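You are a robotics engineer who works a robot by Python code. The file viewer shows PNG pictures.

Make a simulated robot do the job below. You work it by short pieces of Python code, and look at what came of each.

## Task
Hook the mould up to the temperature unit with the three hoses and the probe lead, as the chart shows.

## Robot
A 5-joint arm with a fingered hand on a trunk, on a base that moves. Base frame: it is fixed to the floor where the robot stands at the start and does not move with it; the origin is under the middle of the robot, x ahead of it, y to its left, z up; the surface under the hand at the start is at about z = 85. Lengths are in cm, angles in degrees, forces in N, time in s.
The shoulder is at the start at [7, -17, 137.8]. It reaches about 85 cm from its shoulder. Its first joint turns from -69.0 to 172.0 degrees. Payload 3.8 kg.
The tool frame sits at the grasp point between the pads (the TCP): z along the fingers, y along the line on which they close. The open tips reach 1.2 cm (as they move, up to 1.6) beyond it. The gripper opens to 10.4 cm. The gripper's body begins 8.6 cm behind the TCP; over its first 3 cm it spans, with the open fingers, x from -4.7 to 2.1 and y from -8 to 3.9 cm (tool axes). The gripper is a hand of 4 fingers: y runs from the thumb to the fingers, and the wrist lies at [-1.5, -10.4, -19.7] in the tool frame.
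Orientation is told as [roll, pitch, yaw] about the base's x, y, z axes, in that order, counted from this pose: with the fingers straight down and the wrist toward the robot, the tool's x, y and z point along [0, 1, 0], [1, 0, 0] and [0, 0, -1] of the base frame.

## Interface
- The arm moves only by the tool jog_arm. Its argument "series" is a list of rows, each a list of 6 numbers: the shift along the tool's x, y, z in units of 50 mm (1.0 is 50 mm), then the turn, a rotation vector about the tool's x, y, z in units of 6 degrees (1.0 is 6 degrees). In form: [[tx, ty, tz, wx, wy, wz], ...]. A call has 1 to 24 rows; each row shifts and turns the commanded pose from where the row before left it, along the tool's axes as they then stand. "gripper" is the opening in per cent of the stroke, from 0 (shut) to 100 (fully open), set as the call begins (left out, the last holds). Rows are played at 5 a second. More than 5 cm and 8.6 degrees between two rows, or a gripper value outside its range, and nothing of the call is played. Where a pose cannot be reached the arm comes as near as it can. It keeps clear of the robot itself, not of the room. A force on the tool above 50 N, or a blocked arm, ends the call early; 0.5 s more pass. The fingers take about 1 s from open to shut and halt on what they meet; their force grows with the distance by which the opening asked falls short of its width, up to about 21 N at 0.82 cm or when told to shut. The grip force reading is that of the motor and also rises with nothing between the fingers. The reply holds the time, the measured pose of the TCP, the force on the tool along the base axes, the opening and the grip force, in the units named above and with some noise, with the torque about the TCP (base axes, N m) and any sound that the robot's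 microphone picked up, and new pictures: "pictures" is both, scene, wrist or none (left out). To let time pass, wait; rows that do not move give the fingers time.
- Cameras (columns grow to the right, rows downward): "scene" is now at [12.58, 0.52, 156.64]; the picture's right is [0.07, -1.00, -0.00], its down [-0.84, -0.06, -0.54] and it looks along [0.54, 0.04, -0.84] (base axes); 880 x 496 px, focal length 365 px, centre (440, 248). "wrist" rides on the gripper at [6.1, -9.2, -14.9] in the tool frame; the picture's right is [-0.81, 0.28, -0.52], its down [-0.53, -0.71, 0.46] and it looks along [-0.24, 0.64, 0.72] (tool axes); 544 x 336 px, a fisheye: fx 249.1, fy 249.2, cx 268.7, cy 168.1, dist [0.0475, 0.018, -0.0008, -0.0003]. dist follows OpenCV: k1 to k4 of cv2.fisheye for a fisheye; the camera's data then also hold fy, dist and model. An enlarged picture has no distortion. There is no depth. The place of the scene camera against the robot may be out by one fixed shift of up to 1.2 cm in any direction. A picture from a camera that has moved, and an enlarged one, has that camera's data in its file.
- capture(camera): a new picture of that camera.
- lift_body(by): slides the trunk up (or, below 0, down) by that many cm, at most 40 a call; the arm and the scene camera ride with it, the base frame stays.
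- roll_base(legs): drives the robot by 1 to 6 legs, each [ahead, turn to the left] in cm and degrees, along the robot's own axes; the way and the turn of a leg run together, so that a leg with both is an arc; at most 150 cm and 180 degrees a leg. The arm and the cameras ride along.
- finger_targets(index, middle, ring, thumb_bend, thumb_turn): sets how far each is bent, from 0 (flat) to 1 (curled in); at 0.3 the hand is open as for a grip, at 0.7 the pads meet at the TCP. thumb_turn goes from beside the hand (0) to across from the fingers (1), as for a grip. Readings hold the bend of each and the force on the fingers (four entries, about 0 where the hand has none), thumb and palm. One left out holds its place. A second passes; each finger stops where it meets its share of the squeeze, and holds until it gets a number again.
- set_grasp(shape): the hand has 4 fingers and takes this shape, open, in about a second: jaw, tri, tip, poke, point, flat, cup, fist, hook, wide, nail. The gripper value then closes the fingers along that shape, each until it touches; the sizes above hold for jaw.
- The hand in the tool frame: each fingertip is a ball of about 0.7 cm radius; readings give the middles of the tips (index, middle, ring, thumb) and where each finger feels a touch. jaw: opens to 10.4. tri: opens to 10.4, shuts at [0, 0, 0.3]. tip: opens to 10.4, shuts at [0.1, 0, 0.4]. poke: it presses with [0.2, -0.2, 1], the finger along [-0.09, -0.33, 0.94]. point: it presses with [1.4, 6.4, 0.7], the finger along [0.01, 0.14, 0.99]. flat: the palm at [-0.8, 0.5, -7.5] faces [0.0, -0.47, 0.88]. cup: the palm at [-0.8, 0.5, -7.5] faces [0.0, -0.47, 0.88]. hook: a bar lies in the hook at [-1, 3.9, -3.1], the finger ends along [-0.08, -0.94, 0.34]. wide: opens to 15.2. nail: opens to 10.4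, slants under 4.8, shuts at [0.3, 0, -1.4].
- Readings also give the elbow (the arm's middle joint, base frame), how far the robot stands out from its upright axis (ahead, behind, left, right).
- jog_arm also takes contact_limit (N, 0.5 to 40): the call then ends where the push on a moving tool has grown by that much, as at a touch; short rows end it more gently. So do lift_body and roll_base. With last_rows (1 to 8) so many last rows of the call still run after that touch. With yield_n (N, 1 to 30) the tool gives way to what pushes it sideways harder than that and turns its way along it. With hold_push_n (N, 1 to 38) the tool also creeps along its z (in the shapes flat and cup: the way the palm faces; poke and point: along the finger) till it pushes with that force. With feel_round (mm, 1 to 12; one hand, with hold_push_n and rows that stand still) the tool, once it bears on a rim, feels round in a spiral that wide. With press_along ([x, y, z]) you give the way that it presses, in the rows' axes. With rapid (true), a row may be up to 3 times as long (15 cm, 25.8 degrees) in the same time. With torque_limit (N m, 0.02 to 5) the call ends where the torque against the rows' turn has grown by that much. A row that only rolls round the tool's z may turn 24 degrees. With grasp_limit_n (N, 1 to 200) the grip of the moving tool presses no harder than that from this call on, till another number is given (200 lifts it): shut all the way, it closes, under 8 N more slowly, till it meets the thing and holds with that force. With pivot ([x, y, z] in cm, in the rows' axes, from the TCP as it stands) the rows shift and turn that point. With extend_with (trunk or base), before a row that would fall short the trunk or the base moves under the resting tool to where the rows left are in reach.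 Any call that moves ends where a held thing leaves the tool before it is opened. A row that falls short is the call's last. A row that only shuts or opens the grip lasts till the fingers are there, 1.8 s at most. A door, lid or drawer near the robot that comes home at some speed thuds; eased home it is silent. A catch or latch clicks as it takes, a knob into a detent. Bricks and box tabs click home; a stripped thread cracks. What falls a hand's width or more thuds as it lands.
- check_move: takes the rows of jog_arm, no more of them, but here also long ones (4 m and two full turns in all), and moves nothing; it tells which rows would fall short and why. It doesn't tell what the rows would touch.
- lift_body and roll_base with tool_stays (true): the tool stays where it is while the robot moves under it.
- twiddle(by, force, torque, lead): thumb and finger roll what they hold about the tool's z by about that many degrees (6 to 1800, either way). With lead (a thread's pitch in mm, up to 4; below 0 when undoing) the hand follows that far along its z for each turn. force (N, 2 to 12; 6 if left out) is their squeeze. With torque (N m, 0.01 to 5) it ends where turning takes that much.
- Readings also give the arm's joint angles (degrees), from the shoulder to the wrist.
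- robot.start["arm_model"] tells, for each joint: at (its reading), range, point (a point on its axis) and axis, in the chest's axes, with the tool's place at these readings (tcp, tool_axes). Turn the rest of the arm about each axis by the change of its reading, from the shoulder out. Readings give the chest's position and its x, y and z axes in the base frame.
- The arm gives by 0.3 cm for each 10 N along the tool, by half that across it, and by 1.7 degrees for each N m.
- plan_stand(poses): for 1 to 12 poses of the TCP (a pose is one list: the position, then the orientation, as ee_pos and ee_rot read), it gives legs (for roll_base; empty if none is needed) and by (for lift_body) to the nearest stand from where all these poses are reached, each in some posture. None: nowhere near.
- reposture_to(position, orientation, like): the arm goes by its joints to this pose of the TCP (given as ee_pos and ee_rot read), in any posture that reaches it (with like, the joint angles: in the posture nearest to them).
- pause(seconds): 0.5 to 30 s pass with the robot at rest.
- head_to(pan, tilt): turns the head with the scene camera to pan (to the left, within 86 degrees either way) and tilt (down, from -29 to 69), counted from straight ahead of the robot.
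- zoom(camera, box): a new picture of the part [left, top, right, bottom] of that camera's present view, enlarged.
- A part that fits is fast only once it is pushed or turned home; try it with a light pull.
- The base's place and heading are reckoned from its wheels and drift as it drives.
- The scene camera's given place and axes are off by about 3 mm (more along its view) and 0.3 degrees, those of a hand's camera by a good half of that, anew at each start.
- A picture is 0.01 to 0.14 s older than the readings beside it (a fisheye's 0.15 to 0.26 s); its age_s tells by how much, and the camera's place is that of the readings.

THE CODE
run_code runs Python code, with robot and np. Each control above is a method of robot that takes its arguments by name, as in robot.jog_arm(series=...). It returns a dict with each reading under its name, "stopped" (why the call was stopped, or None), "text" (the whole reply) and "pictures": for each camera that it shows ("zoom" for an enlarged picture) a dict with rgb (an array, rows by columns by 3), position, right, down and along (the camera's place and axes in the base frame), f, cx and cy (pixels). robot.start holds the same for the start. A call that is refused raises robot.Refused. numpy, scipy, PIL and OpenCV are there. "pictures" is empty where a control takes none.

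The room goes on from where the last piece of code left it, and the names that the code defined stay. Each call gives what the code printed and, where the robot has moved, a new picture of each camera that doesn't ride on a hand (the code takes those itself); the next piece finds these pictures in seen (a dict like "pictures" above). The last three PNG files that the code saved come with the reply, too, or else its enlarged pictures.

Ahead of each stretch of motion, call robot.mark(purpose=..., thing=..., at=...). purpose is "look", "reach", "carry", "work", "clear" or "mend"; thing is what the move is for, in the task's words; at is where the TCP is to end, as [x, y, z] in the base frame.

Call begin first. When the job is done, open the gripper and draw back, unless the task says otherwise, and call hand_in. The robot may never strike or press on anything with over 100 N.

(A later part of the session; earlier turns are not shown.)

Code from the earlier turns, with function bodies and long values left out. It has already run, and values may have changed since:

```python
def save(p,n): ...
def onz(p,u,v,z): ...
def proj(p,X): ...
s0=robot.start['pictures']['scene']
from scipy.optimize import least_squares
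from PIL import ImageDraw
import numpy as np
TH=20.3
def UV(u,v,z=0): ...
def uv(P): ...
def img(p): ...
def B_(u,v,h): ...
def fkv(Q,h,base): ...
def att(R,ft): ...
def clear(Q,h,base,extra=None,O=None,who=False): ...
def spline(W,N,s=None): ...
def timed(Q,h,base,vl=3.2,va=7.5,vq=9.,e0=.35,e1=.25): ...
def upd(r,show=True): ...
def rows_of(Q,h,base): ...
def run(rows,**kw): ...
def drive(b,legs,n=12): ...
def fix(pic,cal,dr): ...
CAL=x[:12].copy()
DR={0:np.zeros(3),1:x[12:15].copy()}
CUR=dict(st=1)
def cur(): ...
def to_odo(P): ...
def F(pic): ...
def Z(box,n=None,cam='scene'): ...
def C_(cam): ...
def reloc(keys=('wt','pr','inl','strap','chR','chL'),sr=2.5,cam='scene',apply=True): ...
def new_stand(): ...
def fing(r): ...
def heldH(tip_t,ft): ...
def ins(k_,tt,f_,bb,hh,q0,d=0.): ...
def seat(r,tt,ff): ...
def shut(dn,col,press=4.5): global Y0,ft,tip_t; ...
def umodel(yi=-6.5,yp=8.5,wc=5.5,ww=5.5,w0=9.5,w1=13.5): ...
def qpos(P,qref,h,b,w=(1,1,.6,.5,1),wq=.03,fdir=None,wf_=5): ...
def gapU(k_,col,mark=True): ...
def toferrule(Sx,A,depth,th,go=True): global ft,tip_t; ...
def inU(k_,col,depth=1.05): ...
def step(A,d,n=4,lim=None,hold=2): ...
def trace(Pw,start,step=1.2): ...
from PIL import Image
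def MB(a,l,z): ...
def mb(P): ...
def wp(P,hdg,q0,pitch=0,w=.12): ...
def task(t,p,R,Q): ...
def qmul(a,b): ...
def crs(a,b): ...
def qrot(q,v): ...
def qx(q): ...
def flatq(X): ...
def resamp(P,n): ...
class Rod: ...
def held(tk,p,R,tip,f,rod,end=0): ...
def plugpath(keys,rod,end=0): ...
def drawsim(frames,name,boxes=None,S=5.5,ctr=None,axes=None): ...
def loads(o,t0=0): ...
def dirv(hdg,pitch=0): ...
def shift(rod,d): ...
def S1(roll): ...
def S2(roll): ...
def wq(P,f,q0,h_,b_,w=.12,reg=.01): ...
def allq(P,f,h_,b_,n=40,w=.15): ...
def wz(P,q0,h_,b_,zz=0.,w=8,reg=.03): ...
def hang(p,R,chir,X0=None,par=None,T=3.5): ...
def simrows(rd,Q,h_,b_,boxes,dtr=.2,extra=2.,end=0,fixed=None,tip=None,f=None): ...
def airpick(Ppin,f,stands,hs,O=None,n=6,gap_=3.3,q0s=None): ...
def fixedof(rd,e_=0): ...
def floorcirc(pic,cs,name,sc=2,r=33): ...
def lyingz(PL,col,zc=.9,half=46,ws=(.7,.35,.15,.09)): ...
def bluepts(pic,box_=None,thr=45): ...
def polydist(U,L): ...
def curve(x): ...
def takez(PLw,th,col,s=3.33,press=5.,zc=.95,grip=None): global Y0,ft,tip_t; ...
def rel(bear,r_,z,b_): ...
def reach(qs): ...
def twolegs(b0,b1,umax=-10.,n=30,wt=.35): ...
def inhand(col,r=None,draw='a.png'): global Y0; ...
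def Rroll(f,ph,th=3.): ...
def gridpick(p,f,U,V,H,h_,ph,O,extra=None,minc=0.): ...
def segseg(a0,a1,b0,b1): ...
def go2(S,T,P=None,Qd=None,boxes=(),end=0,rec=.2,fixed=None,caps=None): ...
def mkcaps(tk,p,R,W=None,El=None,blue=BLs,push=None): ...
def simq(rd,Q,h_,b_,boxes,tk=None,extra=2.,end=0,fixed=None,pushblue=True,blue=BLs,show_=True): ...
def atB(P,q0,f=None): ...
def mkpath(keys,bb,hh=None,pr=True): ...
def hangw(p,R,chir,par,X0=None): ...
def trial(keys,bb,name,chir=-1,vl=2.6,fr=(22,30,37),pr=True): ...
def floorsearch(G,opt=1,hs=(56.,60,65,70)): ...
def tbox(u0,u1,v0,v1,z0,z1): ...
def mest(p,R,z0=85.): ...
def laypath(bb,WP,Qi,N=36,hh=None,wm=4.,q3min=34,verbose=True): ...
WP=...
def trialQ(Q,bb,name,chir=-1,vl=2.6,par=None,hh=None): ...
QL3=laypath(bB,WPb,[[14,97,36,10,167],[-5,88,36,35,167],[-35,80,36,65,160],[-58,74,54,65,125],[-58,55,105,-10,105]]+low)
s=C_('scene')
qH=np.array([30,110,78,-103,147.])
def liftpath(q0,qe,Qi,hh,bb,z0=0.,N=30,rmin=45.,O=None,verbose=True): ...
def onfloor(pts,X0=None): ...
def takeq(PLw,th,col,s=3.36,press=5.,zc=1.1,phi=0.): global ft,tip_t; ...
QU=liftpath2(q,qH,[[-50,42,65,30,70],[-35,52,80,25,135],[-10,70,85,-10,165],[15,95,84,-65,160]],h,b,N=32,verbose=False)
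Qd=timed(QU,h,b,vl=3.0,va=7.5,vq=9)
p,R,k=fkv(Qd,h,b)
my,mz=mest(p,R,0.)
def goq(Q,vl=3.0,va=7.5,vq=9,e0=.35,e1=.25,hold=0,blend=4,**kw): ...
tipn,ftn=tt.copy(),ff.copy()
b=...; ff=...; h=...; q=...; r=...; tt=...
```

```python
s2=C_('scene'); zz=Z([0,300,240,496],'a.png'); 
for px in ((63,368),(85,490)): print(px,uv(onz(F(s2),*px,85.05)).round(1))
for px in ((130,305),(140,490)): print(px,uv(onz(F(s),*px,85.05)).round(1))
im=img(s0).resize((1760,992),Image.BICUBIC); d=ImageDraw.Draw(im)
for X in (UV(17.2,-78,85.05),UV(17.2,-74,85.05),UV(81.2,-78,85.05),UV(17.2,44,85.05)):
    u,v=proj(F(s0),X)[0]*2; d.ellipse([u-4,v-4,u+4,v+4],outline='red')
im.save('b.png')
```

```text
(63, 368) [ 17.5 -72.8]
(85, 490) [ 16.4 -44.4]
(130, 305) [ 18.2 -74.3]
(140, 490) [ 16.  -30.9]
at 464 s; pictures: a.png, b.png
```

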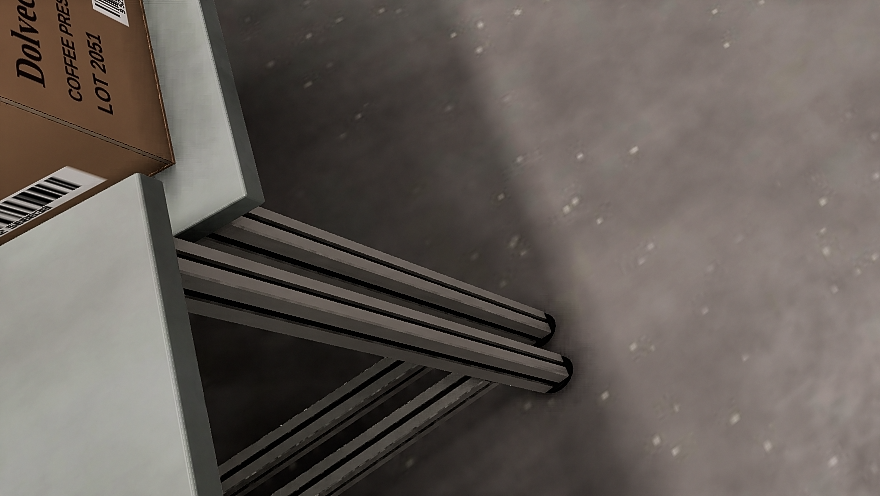

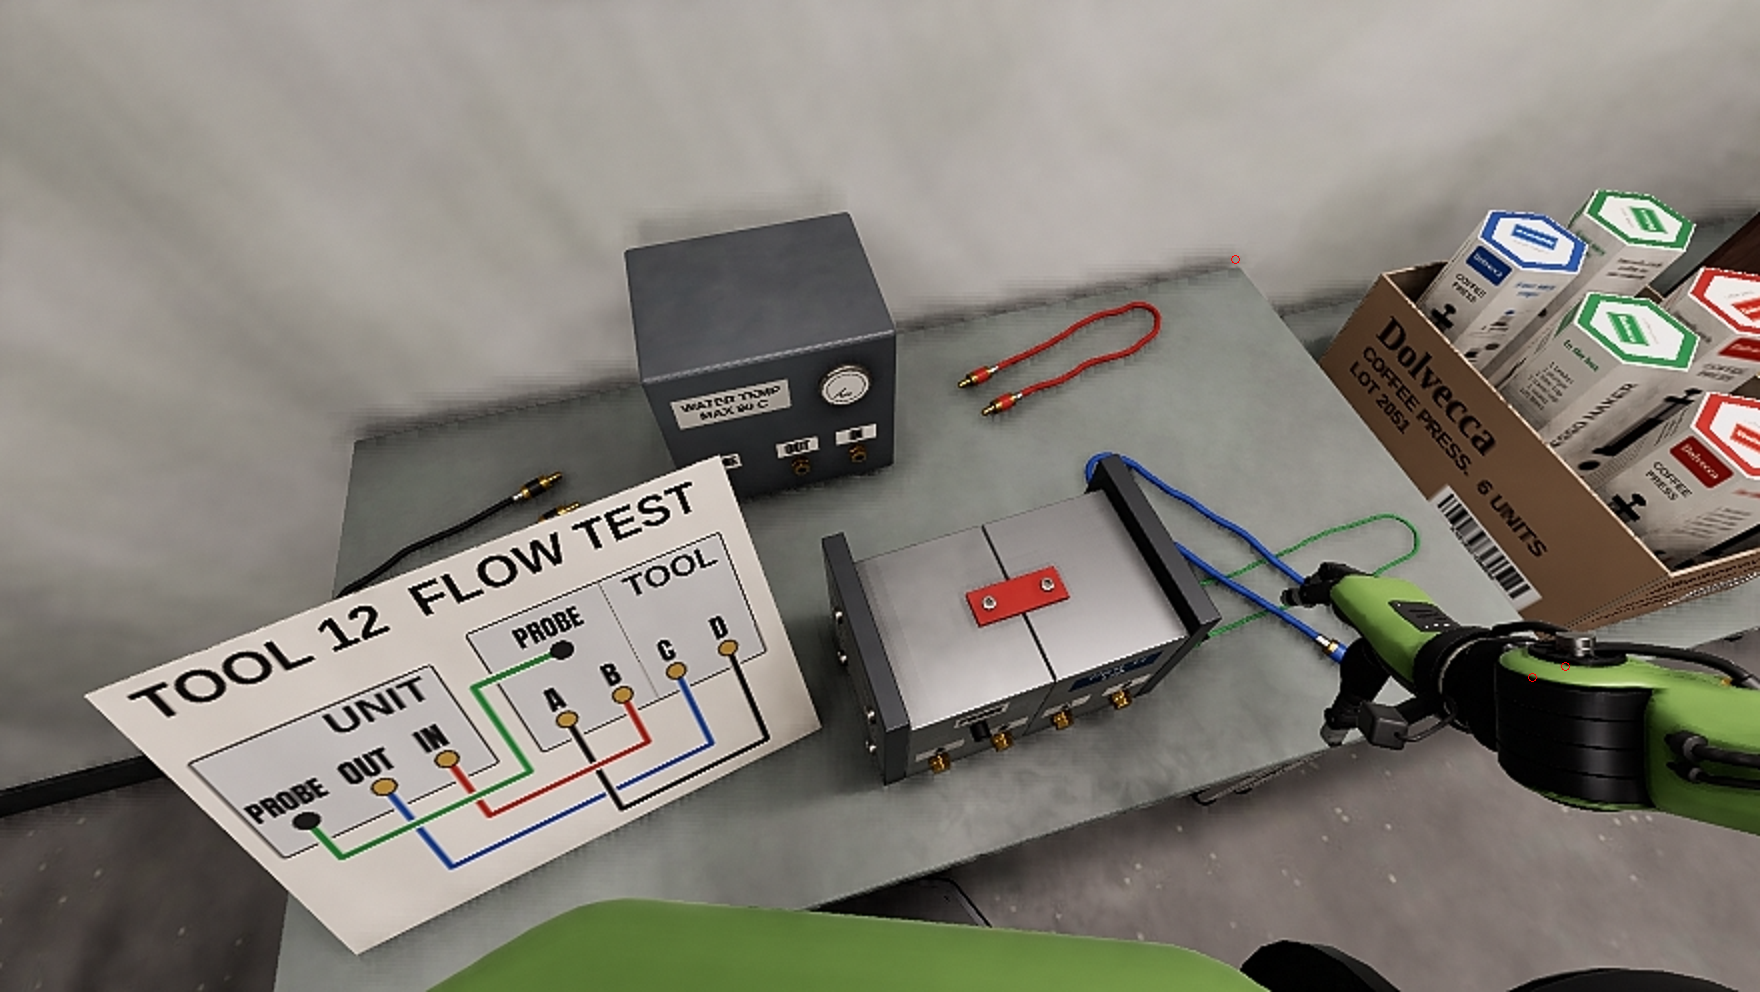

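```python
c_=onz(F(zz),138,174,85.05); e_=onz(F(zz),191,494,85.05); an=np.degrees(np.arctan2(*(e_-c_)[1::-1]))-TH-90; print(uv(c_),uv(e_),an)
st=CUR['st']; d0=DR[st].copy()
def f_(d):
    P=fix(zz,CAL,d); c=uv(onz(P,138,174,85.05)); e=uv(onz(P,191,494,85.05)); P2=fix(s2,CAL,d)
    return np.r_[c[0]-17.2,c[1]+78,(e[0]-17.2),.1*(d-d0)*[1,1,1.5]]
r_=least_squares(f_,d0); print(d0,r_.x,r_.fun.round(2)); DR[st]=r_.x; q,h,b=cur(); print(uv(b),b[2]-TH)
bB=B_(-26,-32,58); bt=bB.copy(); bt[2]=b[2]+((bt[2]-b[2])%360); legs=twolegs(b,bt,umax=-22,wt=.2); print(legs); Bs=drive(b,legs)
for x in Bs[::2]: p,_,k=fkv(q,h,x); print(np.r_[uv(x),x[2]-TH].round(0),uv(p).round(0),uv(k['El']).round(0))
```

```text
[ 19.03 -73.74] [ 17.94 -44.48] 2.141496885954922
[-0.23  0.57 -1.17] [ 1.55 -1.56 -3.07] [ 0.06  0.03 -0.07  0.18 -0.21 -0.28]
[-30.75   4.6 ] -87.6727418353604
[[ 38.13  22.06]
 [ -4.91 123.61]]
[-31.   5. -88.] [-108.  -16.] [-79.  -1.]
[-30.  -2. -84.] [-106.  -27.] [-78. -11.]
[-29.  -8. -80.] [-103.  -38.] [-77. -20.]
[-28. -14. -77.] [-100.  -49.] [-75. -29.]
[-26. -20. -73.] [-96. -60.] [-72. -38.]
[-24. -26. -69.] [-91. -70.] [-69. -47.]
[-22. -32. -66.] [-85. -80.] [-65. -56.]
[-22. -32. -45.] [-65. -99.] [-54. -69.]
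[-23. -31. -24.] [ -39. -109.] [-40. -77.]
[-24. -31.  -4.] [ -12. -109.] [-23. -80.]
[-25. -31.  17.] [  14. -100.] [ -7. -77.]
[-25. -31.  37.] [ 35. -82.] [  7. -68.]
[-26. -32.  58.] [ 49. -58.] [ 17. -55.]
at 464 s; pictures: none, as the robot has not moved
```

```python
robot.mark(purpose='carry',thing='red hose',at=to_odo(fkv(q,h,bB)[0]))
r=upd(robot.roll_base(legs=[[float(x) for x in l] for l in legs])); fing(r); new_stand(); q,h,b=cur(); print(uv(b),b[2]-TH)
s=C_('scene'); save(s,'s.png'); save(C_('wrist'),'w.png')
try: reloc(sr=4.5); q,h,b=cur(); print(uv(b),b[2]-TH)
except Exception as e: print('reloc failed',e)
```

```text
t 471.6 stop None pos [66.31, -29.2, 178.03] rot [94.2, -0.3, -91.5] F [-0.1, 0.5, -0.6] gap 1.09 gf 21.3 q [  29.9  110.    78.1 -102.8  147. ] base [-12.91 -36.61  82.62] h 147.37
    ['touch: [[0.84, 0.77, 0.38], [-0.83, 0.7, 0.45], -, [0.11, -1.03, 0.27]]']
   tips [[0.89, 1.21, 0.41], [-0.78, 1.07, 0.37], [-2.53, -0.38, -6.54], [0.11, -1.5, 0.29]] ff [8.6, 11.3, 0.1, 0.0, 19.9, 0.0] bend [0.66, 0.67, 1.0, 0.64, 1.0]
[-25.85 -32.16] 59.253570087998966
   wt 0.48 -3.26 1.7;   pr 0.7 -3.34 2.06;   inl 0.89 -2.78 1.1;   strap 0.41 -1.02 0.62;   chR 0.82 -2.46 1.38;   chL 0.68 -3.94 2.7;
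 drift [-1.11  0.02 -6.68] res 0.04 4
[-25.84 -29.45] 55.638075822848094
at 474 s; pictures: scene, s.png, w.png
```

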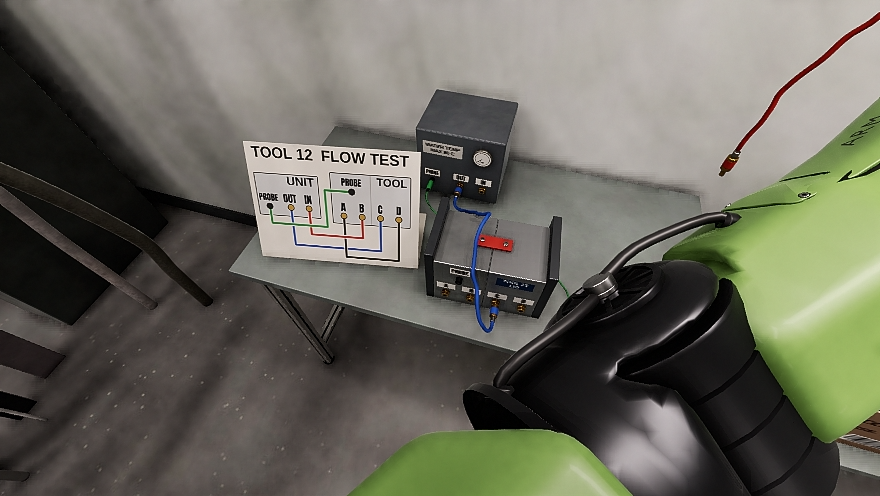

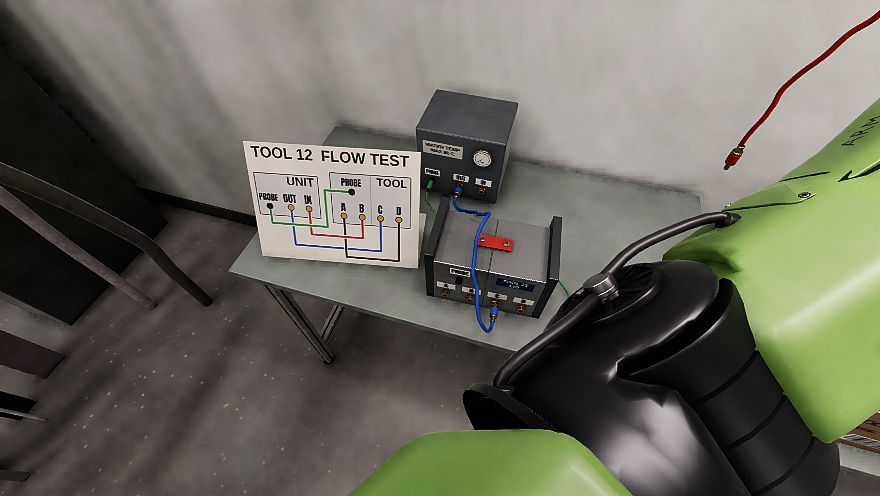

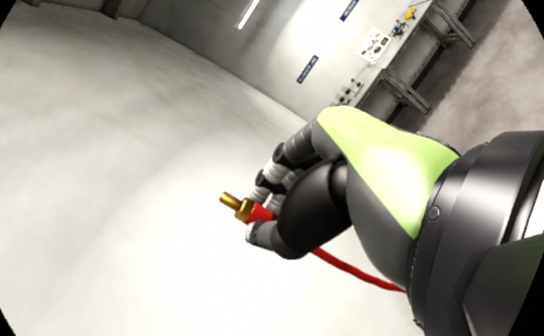

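```python
reloc(sr=1.5); q,h,b=cur(); print(uv(b),b[2]-TH,h)
tt,ff=inhand('red'); tip_t,ft=tt.copy(),ff.copy(); tipn,ftn=tt.copy(),ff.copy()
for h_ in (h,148.4): print(h_,[np.round(x,1) for x in ins('B',tipn,ftn,b,h_,[6,21,76,-99,133],d=-1.5)],[np.round(x,1) for x in ins('B',tipn,ftn,b,h_,[6,21,76,-99,133],d=1.6)])
for t_ in (2,4): bb=drive(b,[(0,t_)],1)[-1]; print(t_,[np.round(x,1) for x in ins('B',tipn,ftn,bb,148.4,[6,21,76,-99,133],d=-1.5)])
for s_ in (-3,-6): bb=drive(b,[(s_,3)],1)[-1]; print(s_,[np.round(x,1) for x in ins('B',tipn,ftn,bb,148.4,[6,21,76,-99,133],d=-1.5)])
```

```text
wt 0.96 -0.02 0.02;   pr 0.97 0.02 0.02;   inl 0.98 0.02 -0.02;   strap 0.5 -0.02 -0.02;   chR 0.97 0.02 -0.02;   chL 0.97 0.06 0.02;
 drift [-1.16  0.09 -6.72] res 0.05 5
[-25.87 -29.37] 55.5979239188857 147.37
  edges {'sil': 40, 'band': 37, 'tip': 3} med res 0.003 cm sd depth 0.038
  in hand [ 3.3  -0.15  0.59] [ 3.1 -0.2] was [3.27 0.01 0.63] [4.5 1. ] {'rp': 0.442, 'rb': 0.891}
   pinch [ 0.   -0.14  0.42]
147.37 [array([  -3.5,   15.8,   93. , -106.3,  143.2]), np.float64(14.2), np.float64(0.0)] [array([   1.1,   17.6,   86.7, -106. ,  141.3]), np.float64(12.1), np.float64(0.0)]
148.4 [array([  -3.5,   15.6,   91. , -104. ,  143.3]), np.float64(14.6), np.float64(0.0)] [array([   1.1,   17.3,   84.7, -103.7,  141.4]), np.float64(12.5), np.float64(0.0)]
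2 [array([  -3.7,   16.5,   90.4, -105.6,  144.8]), np.float64(12.1), np.float64(0.0)]
4 [array([  -3.8,   17.5,   89.5, -107.4,  146.3]), np.float64(9.4), np.float64(0.0)]
-3 [array([   0.8,   16.6,   85.4, -105.1,  144.5]), np.float64(12.1), np.float64(0.0)]
-6 [array([   5.4,   16.1,   80.3, -103.3,  143.5]), np.float64(13.6), np.float64(0.0)]
at 480 s; pictures: a.png
```

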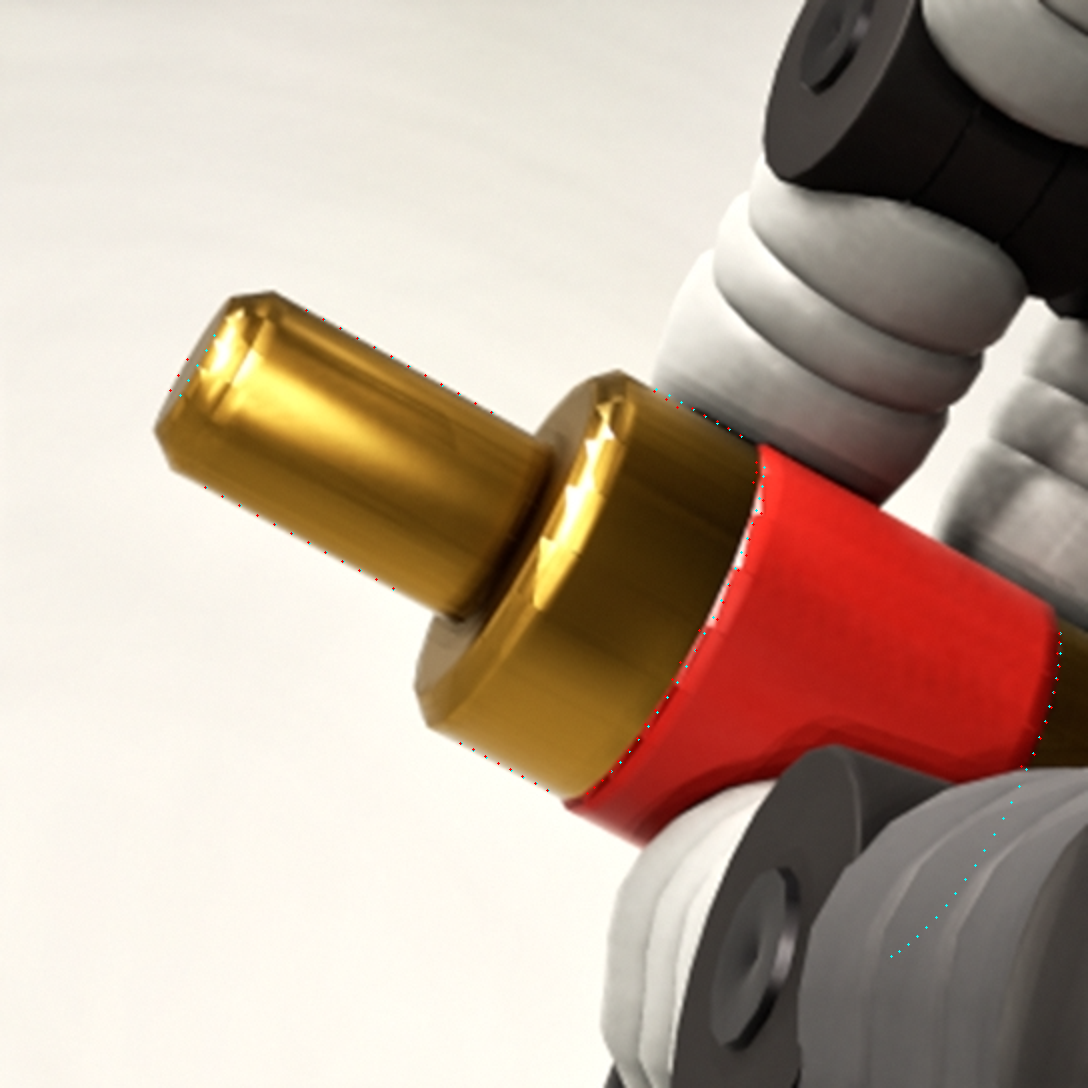

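```python
hB=h; bB=b.copy()
WPb=[(0,[41,-39,152],[.5,.4,1],None,0),(.1,[39,-36,142],[.4,.3,.5],None,0),(.28,[24,-31,123],[.3,.2,.3],None,0),(.45,[4,-26,107],[.3,.3,.3],dirv(135,45),.02),(.58,[-7,-19,96.5],[.6,.6,.6],dirv(135,25),.06)]+WP[5:]
QL4=laypath(bB,WPb,QL3[[0,4,8,12,16,20,24,28,32]],q3min=38)
Qpre=spline([q,(q+QL4[0])/2+[0,2,0,-5,3],QL4[0],QL4[1],QL4[2]],24); i0=np.abs(Qpre-QL4[0]).max(1).argmin(); Qfull=np.vstack([Qpre[:i0:2],QL4]); 
p,R,_=fkv(Qfull,hB,bB); my,mz=mest(p,R)
for i in range(0,14): print(i,Qfull[i].round(0),mb(p[i]).round(0),my[i].round(1),mz[i].round(1))
print(reach(list(Qfull[3::3])+[Qfull[-1]]))
```

```text
cost 39.1 phi 14.2
0 [ 10.  90.  49. -53. 167.] [ 43. -40. 152.] [ 39.3  84.  -18.8] z [ 1.  -0.1 -0. ] My 0.4 Mz 0.2
2 [  4.  87.  44. -33. 167.] [ 46. -36. 146.] [ 65.9  78.7 -30.4] z [ 1.   0.2 -0.1] My 0.7 Mz 0.5
4 [ -2.  85.  41. -12. 167.] [ 47. -31. 140.] [ 76.4  73.6 -23.6] z [ 0.9  0.5 -0.2] My 1.0 Mz 0.5
6 [ -9.  82.  38.   9. 167.] [ 44. -26. 133.] [80.9 69.1 -9.1] z [ 0.6  0.7 -0.3] My 1.0 Mz 0.2
8 [-17.  80.  38.  29. 167.] [ 38. -22. 125.] [82.1 64.7  9. ] z [ 0.3  0.9 -0.4] My 1.1 Mz -0.2
10 [-27.  78.  38.  47. 166.] [ 30. -21. 119.] [81.6 59.5 27.5] z [ 0.   0.9 -0.4] My 1.1 Mz -0.6
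12 [-37.  75.  41.  58. 161.] [ 21. -21. 113.] [87.  53.7 37.6] z [-0.2  0.9 -0.4] My 1.0 Mz -0.8
14 [-47.  73.  48.  62. 150.] [ 12. -23. 108.] [97.8 49.7 39.9] z [-0.5  0.8 -0.5] My 0.9 Mz -0.8
16 [-55.  70.  58.  58. 136.] [  4. -23. 103.] [110.2  47.2  36.4] z [-0.6  0.7 -0.5] My 0.8 Mz -0.6
18 [-60.  66.  71.  45. 122.] [ -3. -22.  99.] [121.8  43.7  28.5] z [-0.6  0.6 -0.6] My 0.7 Mz -0.4
20 [-61.  60.  87.  24. 110.] [ -8. -18.  95.] [128.5  37.1  19.7] z [-0.5  0.5 -0.7] My 0.6 Mz -0.2
22 [-57.  50. 102.  -4. 101.] [-11. -13.  93.] [124.3  28.9  14.5] z [-0.3  0.5 -0.8] My 0.5 Mz -0.1
24 [-50.  37. 113. -33.  97.] [-12.  -8.  92.] [109.3  22.7  14.8] z [-0.2  0.4 -0.9] My 0.5 Mz -0.1
26 [-38.  24. 117. -57. 100.] [-13.  -3.  92.] [88.5 18.5 20.5] z [-0.2  0.5 -0.9] My 0.5 Mz -0.2
28 [-26.  16. 114. -76. 109.] [-12.   1.  92.] [68.5 12.4 26.6] z [-0.1  0.5 -0.9] My 0.5 Mz -0.2
30 [-16.  13. 109. -89. 121.] [-10.   4.  91.] [51.3  6.4 28. ] z [-0.1  0.5 -0.9] My 0.5 Mz -0.2
32 [ -9.  13. 102. -97. 132.] [-8.  4. 91.] [37.2  2.4 24.7] z [-0.   0.4 -0.9] My 0.4 Mz -0.2
34 [  -5.   15.   96. -104.  140.] [-6.  1. 90.] [27.2  0.4 18. ] z [ 0.   0.3 -0.9] My 0.4 Mz -0.1
0 [  30.  110.   78. -103.  147.] [ 22. -41. 178.] -0.1 0.0
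1 [ 27. 108.  74. -98. 151.] [ 25. -41. 176.] -0.1 0.0
2 [ 25. 106.  71. -93. 154.] [ 28. -41. 175.] -0.2 0.0
3 [ 22. 104.  67. -88. 157.] [ 31. -41. 172.] -0.2 0.0
4 [ 20. 102.  63. -83. 160.] [ 33. -41. 169.] -0.1 0.0
5 [ 18.  99.  60. -77. 163.] [ 36. -41. 166.] -0.0 0.0
6 [ 15.  96.  56. -71. 164.] [ 38. -41. 162.] 0.1 0.0
7 [ 13.  93.  53. -65. 166.] [ 40. -41. 158.] 0.2 0.1
8 [ 11.  91.  50. -58. 167.] [ 42. -41. 154.] 0.3 0.1
9 [ 10.  90.  49. -53. 167.] [ 43. -40. 152.] 0.4 0.2
10 [  7.  89.  47. -44. 167.] [ 45. -38. 149.] 0.6 0.3
11 [  4.  87.  44. -33. 167.] [ 46. -36. 146.] 0.7 0.5
12 [  1.  86.  42. -23. 167.] [ 47. -34. 143.] 0.9 0.5
13 [ -2.  85.  41. -12. 167.] [ 47. -31. 140.] 1.0 0.5
(array([ 10.,  90.,  49., -55., 167.]), "would fall short: row 3, 5, 6, 7, 8, 9, 10, 11 (row 3: the arm can't take that pose from this posture; short by 11.6 cm and 12.0 degrees; another post")
at 483 s; pictures: scene
```

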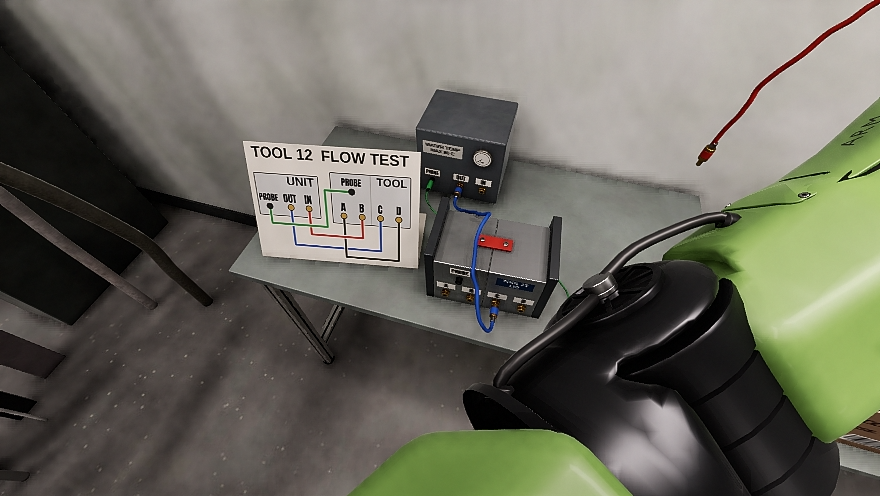

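```python
def chkQ(Q,n=25):
    q,h,b=cur(); Q=spline([q]+[np.array(x,float) for x in Q],n); r=robot.check_move(series=[[float(x) for x in w] for w in rows_of(Q,h,b)]); t=r['text'].split('\n')[0]
    import re; m=re.search(r'row (\d+)',t); return 'ok' if t.startswith('every') else (Q[int(m.group(1))].round(0),t[:330])
print(chkQ(Qfull[2:14:2]))
for q3 in (70,60,55,50,45,40): print(q3,chkQ([[20,100,(78+q3)/2,-80,160],[10,90,q3,-53,165]]))
for q3 in (70,60,50,40): print(q3,chkQ([[20,100,(78+q3)/2,-80,160],[10,90,q3+5,-53,165],[0,86,q3,-12,165],[-17,80,q3,29,165],[-37,75,q3,58,161]]))
```

```text
ok
70 ok
60 ok
55 ok
50 ok
45 ok
40 ok
70 ok
60 ok
50 ok
40 ok
at 488 s; pictures: scene
```

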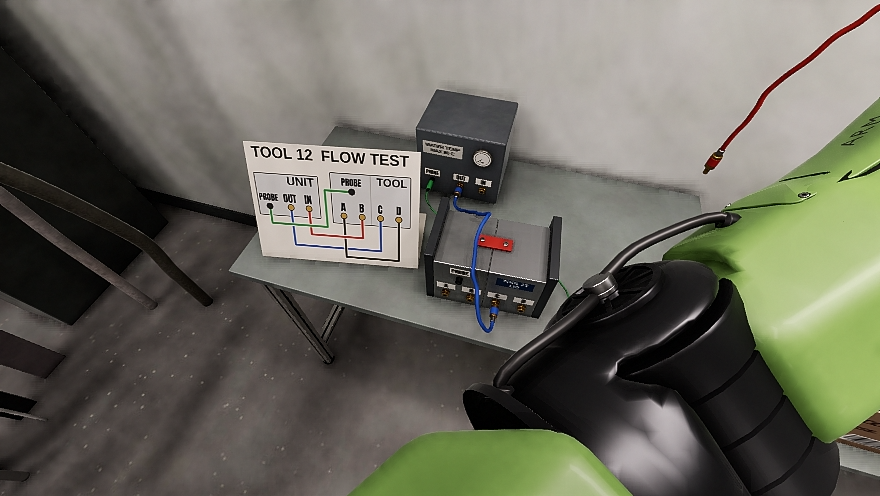

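```python
Qs=spline(Qfull[[0,3,6,9]+list(range(11,len(Qfull)-1,2))+[len(Qfull)-1]],50); print(Qs.max(0),Qs.min(0))
TL4=trialQ(Qs,bB,'a.png'); Qd=TL4[0]; p,R,_=fkv(Qd,hB,bB)
for i in range(0,len(Qd),3): print(i,Qd[i].round(0),mb(p[i]).round(0),att(R[i],ftn),clear(Qd[i],hB,bB,heldH(tipn,ftn),who=True))
```

```text
[ 29.9  110.   116.93  62.25 167.16] [ -61.09   12.33   37.92 -106.28   97.24]
  pitch min [-0.3 -0.3 -0.3 -0.3 -0.2 -0.3 -0.3 -0.3 -0.4 -0.3 -0.3 -0.4] max [1.4 1.5 1.9 1.9 1.5 1.6 1.6 1.7 1.7 1.5 1.5 1.7] last [0.6 0.7 0.7 0.7 0.6 0.7 0.7 0.6 0.5 0.6 0.6 0.6] | yaw max [1.9 2.4 2.6 2.5 2.3 2.7 2.8 2.5 3.1 3.  3.1 3.3] last [-0.9 -1.4 -1.4 -1.2 -1.1 -1.3 -1.5 -1.2 -1.6 -1.2 -1.4 -1.5]
  other plug [((16, -32, 86), 5, 0), ((15, -32, 86), -4, 0), ((12, -34, 86), -17, 0), ((15, -33, 86), 6, 0), ((17, -31, 86), 8, 0), ((16, -31, 86), -2, 0), ((16, -31, 86), 1, 0), ((15, -31, 86), 17, 0), ((16, -31, 86), 0, 0), ((20, -29, 86), 7, 0), ((17, -31, 86), 9, 0), ((17, -30, 86), 6, 0)]
70
0 [  30.  110.   78. -103.  147.] [ 22. -41. 178.] [148.4  88.8 -12.8] {}
3 [ 25. 107.  71. -94. 153.] [ 27. -41. 175.] [163.7  87.7  -6.3] {}
6 [ 20. 102.  64. -84. 160.] [ 33. -41. 170.] [169.7  88.2  -3.4] {}
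9 [ 16.  97.  58. -74. 164.] [ 37. -41. 163.] [ 45.4  89.5 -13.3] {}
12 [ 13.  93.  52. -63. 166.] [ 41. -41. 157.] [ 28.1  86.5 -12.7] {}
15 [  8.  89.  47. -47. 167.] [ 44. -39. 150.] [ 49.   82.3 -24.1] {}
18 [  2.  86.  43. -25. 167.] [ 47. -34. 144.] [ 71.4  76.6 -29.4] {}
21 [ -4.  84.  40.  -5. 167.] [ 46. -30. 138.] [ 78.1  72.2 -19.6] {}
24 [-10.  82.  38.  12. 167.] [ 44. -26. 132.] [81.2 68.6 -7.1] {}
27 [-16.  80.  38.  26. 167.] [ 39. -23. 126.] [82.1 65.3  6.5] {}
30 [-23.  78.  38.  40. 167.] [ 33. -21. 121.] [81.3 61.8 21.1] {}
33 [-30.  77.  39.  51. 165.] [ 27. -21. 117.] [82.7 57.5 31.9] {}
36 [-38.  75.  42.  59. 160.] [ 20. -21. 113.] [87.6 53.4 38. ] {}
39 [-45.  74.  47.  62. 152.] [ 14. -22. 109.] [95.6 50.2 39.9] {}
42 [-52.  71.  54.  61. 142.] [  7. -23. 105.] [105.4  48.1  38.4] {'plateR': (4.6, (16,))}
45 [-58.  68.  64.  53. 129.] [  0. -23. 101.] [116.1  45.9  33. ] {'mould': (5.8, (19,)), 'plateR': (3.8, (19,))}
48 [-61.  63.  78.  36. 116.] [ -6. -21.  97.] [125.9  41.   24.2] {'mould': (4.2, (11,)), 'plateR': (2.7, (11,))}
51 [-59.  55.  95.   8. 104.] [-10. -16.  93.] [127.6  32.3  16.1] {'mould': (5.5, (14,)), 'plateR': (4.9, (14,)), 'sD': (5.8, (12,))}
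54 [-53.  42. 109. -22.  98.] [-12. -10.  92.] [116.4  24.8  13.9] {'pC': (4.4, (11,)), 'blue1': (2.8, (11,))}
57 [-42.  27. 117. -50.  99.] [-13.  -5.  92.] [94.9 19.9 18.5] {'pC': (3.7, (11,)), 'blue1': (-1.4, (11,)), 'blue2': (3.4, (7,))}
60 [-28.  17. 115. -73. 107.] [-12.   1.  92.] [72.3 13.8 25.6] {'table': (5.9, (12,)), 'pC': (4.3, (11,)), 'blue1': (-1.5, (7,)), 'blue2': (1.1, (7,))}
63 [-16.  13. 108. -89. 121.] [-10.   4.  91.] [50.9  6.3 28. ] {'table': (4.8, (16,)), 'pC': (5.1, (11,)), 'blue1': (-0.6, (14,)), 'blue2': (0.1, (14,))}
66 [  -7.   14.   99. -101.  137.] [-7.  3. 90.] [31.5  1.1 21.3] {'table': (3.6, (17,)), 'mould': (5.0, (19,)), 'plateL': (5.1, (5,)), 'sA': (3.8, (19,)), 'sB': (4.3, (19,)), 'sC': (5.4, (11,)), 'sMP': (5.2, (9,)), 'pC': (2.7, (11,)), 'blue1': (-1.3, (14,)), 'blue2': (-0.8, (4,)), 'blue3': (5.3, (5,))}
69 [  -4.   16.   93. -106.  143.] [-5. -0. 90.] [22.9 -0.  14.2] {'table': (3.3, (17,)), 'mould': (3.1, (19,)), 'plateL': (4.0, (5,)), 'sA': (5.0, (19,)), 'sB': (1.5, (19,)), 'sC': (3.2, (11,)), 'sMP': (2.9, (9,)), 'pC': (-0.1, (11,)), 'blue1': (-2.3, (12,)), 'blue2': (-2.8, (4,)), 'blue3': (2.6, (5,))}
at 488 s; pictures: a.png
```

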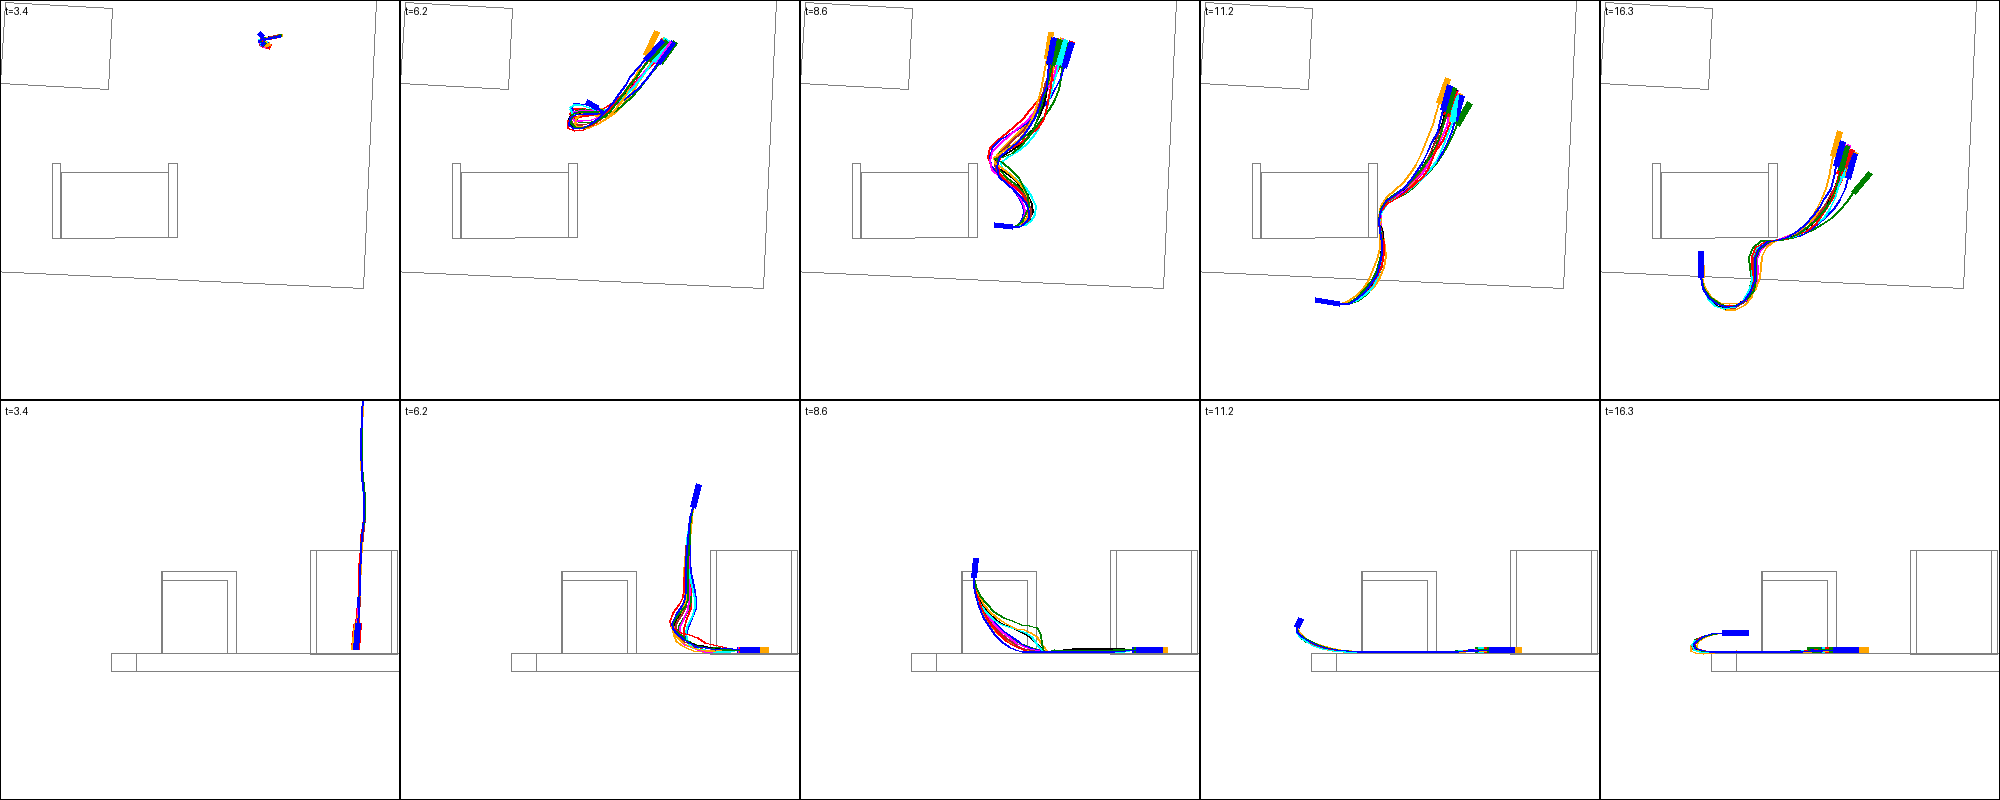

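```python
robot.mark(purpose='carry',thing='red hose plug to socket B',at=to_odo(fkv(Qd[-1],hB,bB)[0]))
Qa=timed(spline(Qd[:47:2],40),hB,bB,vl=2.6,va=7.5,vq=10,e1=.3); print(len(Qa))
r=run(rows_of(Qa,hB,bB)); fing(r); q,h,b=cur(); print(mb(fkv(q,h,b)[0]))
s=C_('scene'); save(s,'s.png'); w=C_('wrist'); save(w,'w.png')
```

```text
49
t 494.4 stop None pos [78.11, -5.63, 132.55] rot [72.3, -2.9, -11.4] F [0.9, -0.7, -0.7] gap 1.06 gf 20.7 q [ -9.6  82.3  38.5   9.4 167.6] base [-12.93 -36.56  82.62] h 147.32
    ['touch: [[0.81, 0.7, 0.47], [-0.96, 0.75, 0.38], -, [-0.14, -1.01, 0.3]]', "joints allow a turn about the tool's z of: [0.0, 0.0]"]
t 499.8 stop None pos [36.41, -25.15, 99.6] rot [52.1, 21.1, 58.7] F [0.3, 0.7, -0.8] gap 1.06 gf 20.8 q [-59.3  66.8  68.8  48.3 125. ] base [-12.93 -36.56  82.62] h 147.32
    ['touch: [[0.82, 0.73, 0.5], [-1.01, 0.76, 0.37], -, [-0.15, -1.07, 0.38]]', "joints allow a turn about the tool's z of: [0.0, 0.0]"]
   tips [[0.74, 1.14, 0.28], [-1.0, 1.1, 0.36], [-2.53, -0.38, -6.54], [-0.07, -1.49, 0.32]] ff [7.6, 10.9, 0.0, 0.0, 18.7, 0.0] bend [0.67, 0.67, 1.0, 0.65, 1.0]
[ -1.96 -22.32  99.59]
at 500 s; pictures: scene, s.png, w.png
```

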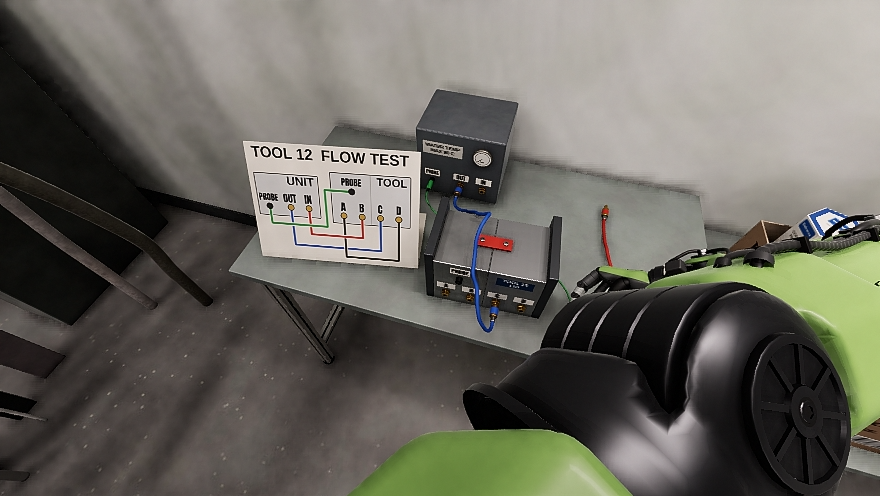

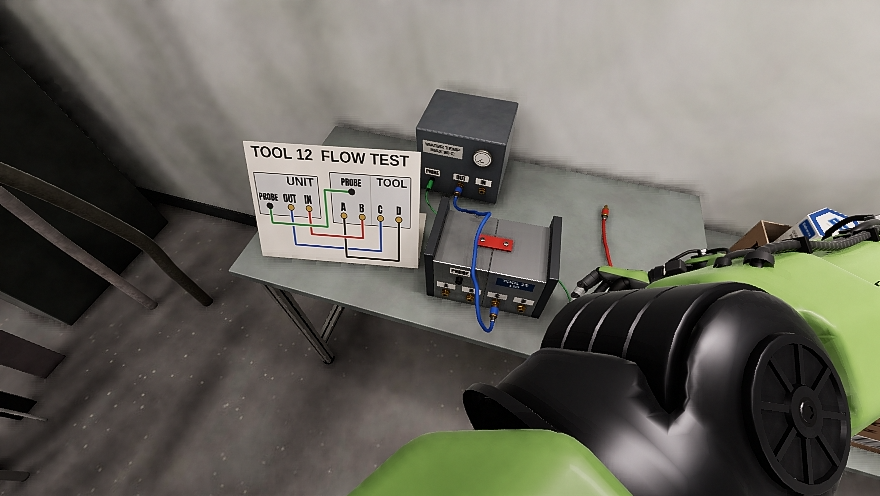

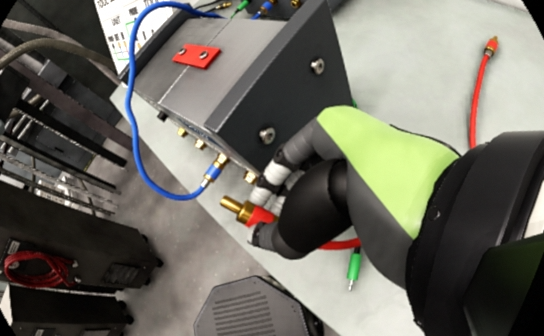

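```python
zs=Z([540,185,720,320],'a.png'); zw=Z([290,0,544,336],'b.png','wrist'); 
for px in ((606,204),(604,222),(605,240),(610,264)): print(px,mb(onz(F(s),*px,85.6)).round(1))
for px in ((495,37),(486,58),(474,100),(471,145)): print(px,mb(onz(F(w),*px,85.6)).round(1))
for px in ((322,245),(345,244),(358,241)): print(px,[mb(onz(F(w),*px,z_)).round(1) for z_ in (86,89,92,95)])
print('green',mb(onz(F(w),350,290,85.7)),mb(onz(F(w),356,255,85.7)))
X=TL4[2][47][1]; print(np.array([mb(x) for x in X[0]]).round(0))
im=img(w).resize((1632,1008),Image.BICUBIC); d=ImageDraw.Draw(im)
for x in X: d.line([tuple(u*3) for u in proj(F(w),x)],fill='cyan',width=1)
im.save('c.png'); tt,ff=inhand('red',draw=None)
```

```text
(606, 204) [ 42.6 -33.4  85.6]
(604, 222) [ 35.4 -32.7  85.6]
(605, 240) [ 28.9 -32.8  85.6]
(610, 264) [ 21.1 -33.9  85.6]
(495, 37) [ 42.  -33.5  85.6]
(486, 58) [ 35.8 -32.8  85.6]
(474, 100) [ 26.3 -32.8  85.6]
(471, 145) [ 19.  -34.4  85.6]
(322, 245) [array([ -1.5, -23.8,  86. ]), array([ -1.5, -24.5,  89. ]), array([ -1.4, -25.2,  92. ]), array([ -1.4, -26. ,  95. ])]
(345, 244) [array([  0. , -26.1,  86. ]), array([ -0.1, -26.6,  89. ]), array([ -0.2, -27.1,  92. ]), array([ -0.3, -27.6,  95. ])]
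(358, 241) [array([  1.2, -27.2,  86. ]), array([  0.9, -27.6,  89. ]), array([  0.7, -28. ,  92. ]), array([  0.5, -28.4,  95. ])]
green [ -4.1  -29.55  85.7 ] [ -0.34 -27.86  85.7 ]
[[ -5. -19. 100.]
 [ -4. -23.  96.]
 [ -3. -25.  94.]
 [ -2. -26.  93.]
 [ -0. -26.  91.]
 [  2. -27.  89.]
 [  4. -27.  88.]
 [  6. -27.  87.]
 [  8. -26.  86.]
 [ 10. -25.  86.]
 [ 13. -24.  86.]
 [ 15. -23.  86.]
 [ 17. -22.  86.]
 [ 19. -23.  86.]
 [ 21. -24.  86.]
 [ 23. -26.  86.]
 [ 24. -28.  86.]
 [ 26. -29.  86.]
 [ 29. -30.  86.]
 [ 31. -31.  86.]
 [ 33. -33.  86.]
 [ 35. -34.  86.]
 [ 37. -35.  86.]
 [ 39. -36.  86.]
 [ 45. -38.  86.]]
  edges {'sil': 40, 'band': 37, 'tip': 3} med res 0.003 cm sd depth 0.031
  in hand [ 3.18 -0.03  1.06] [9.2 2. ] was [ 3.3  -0.15  0.59] [ 3.1 -0.2] {'rp': 0.444, 'rb': 0.895}
   pinch [-0.08 -0.14  0.53]
at 500 s; pictures: a.png, b.png, c.png
```

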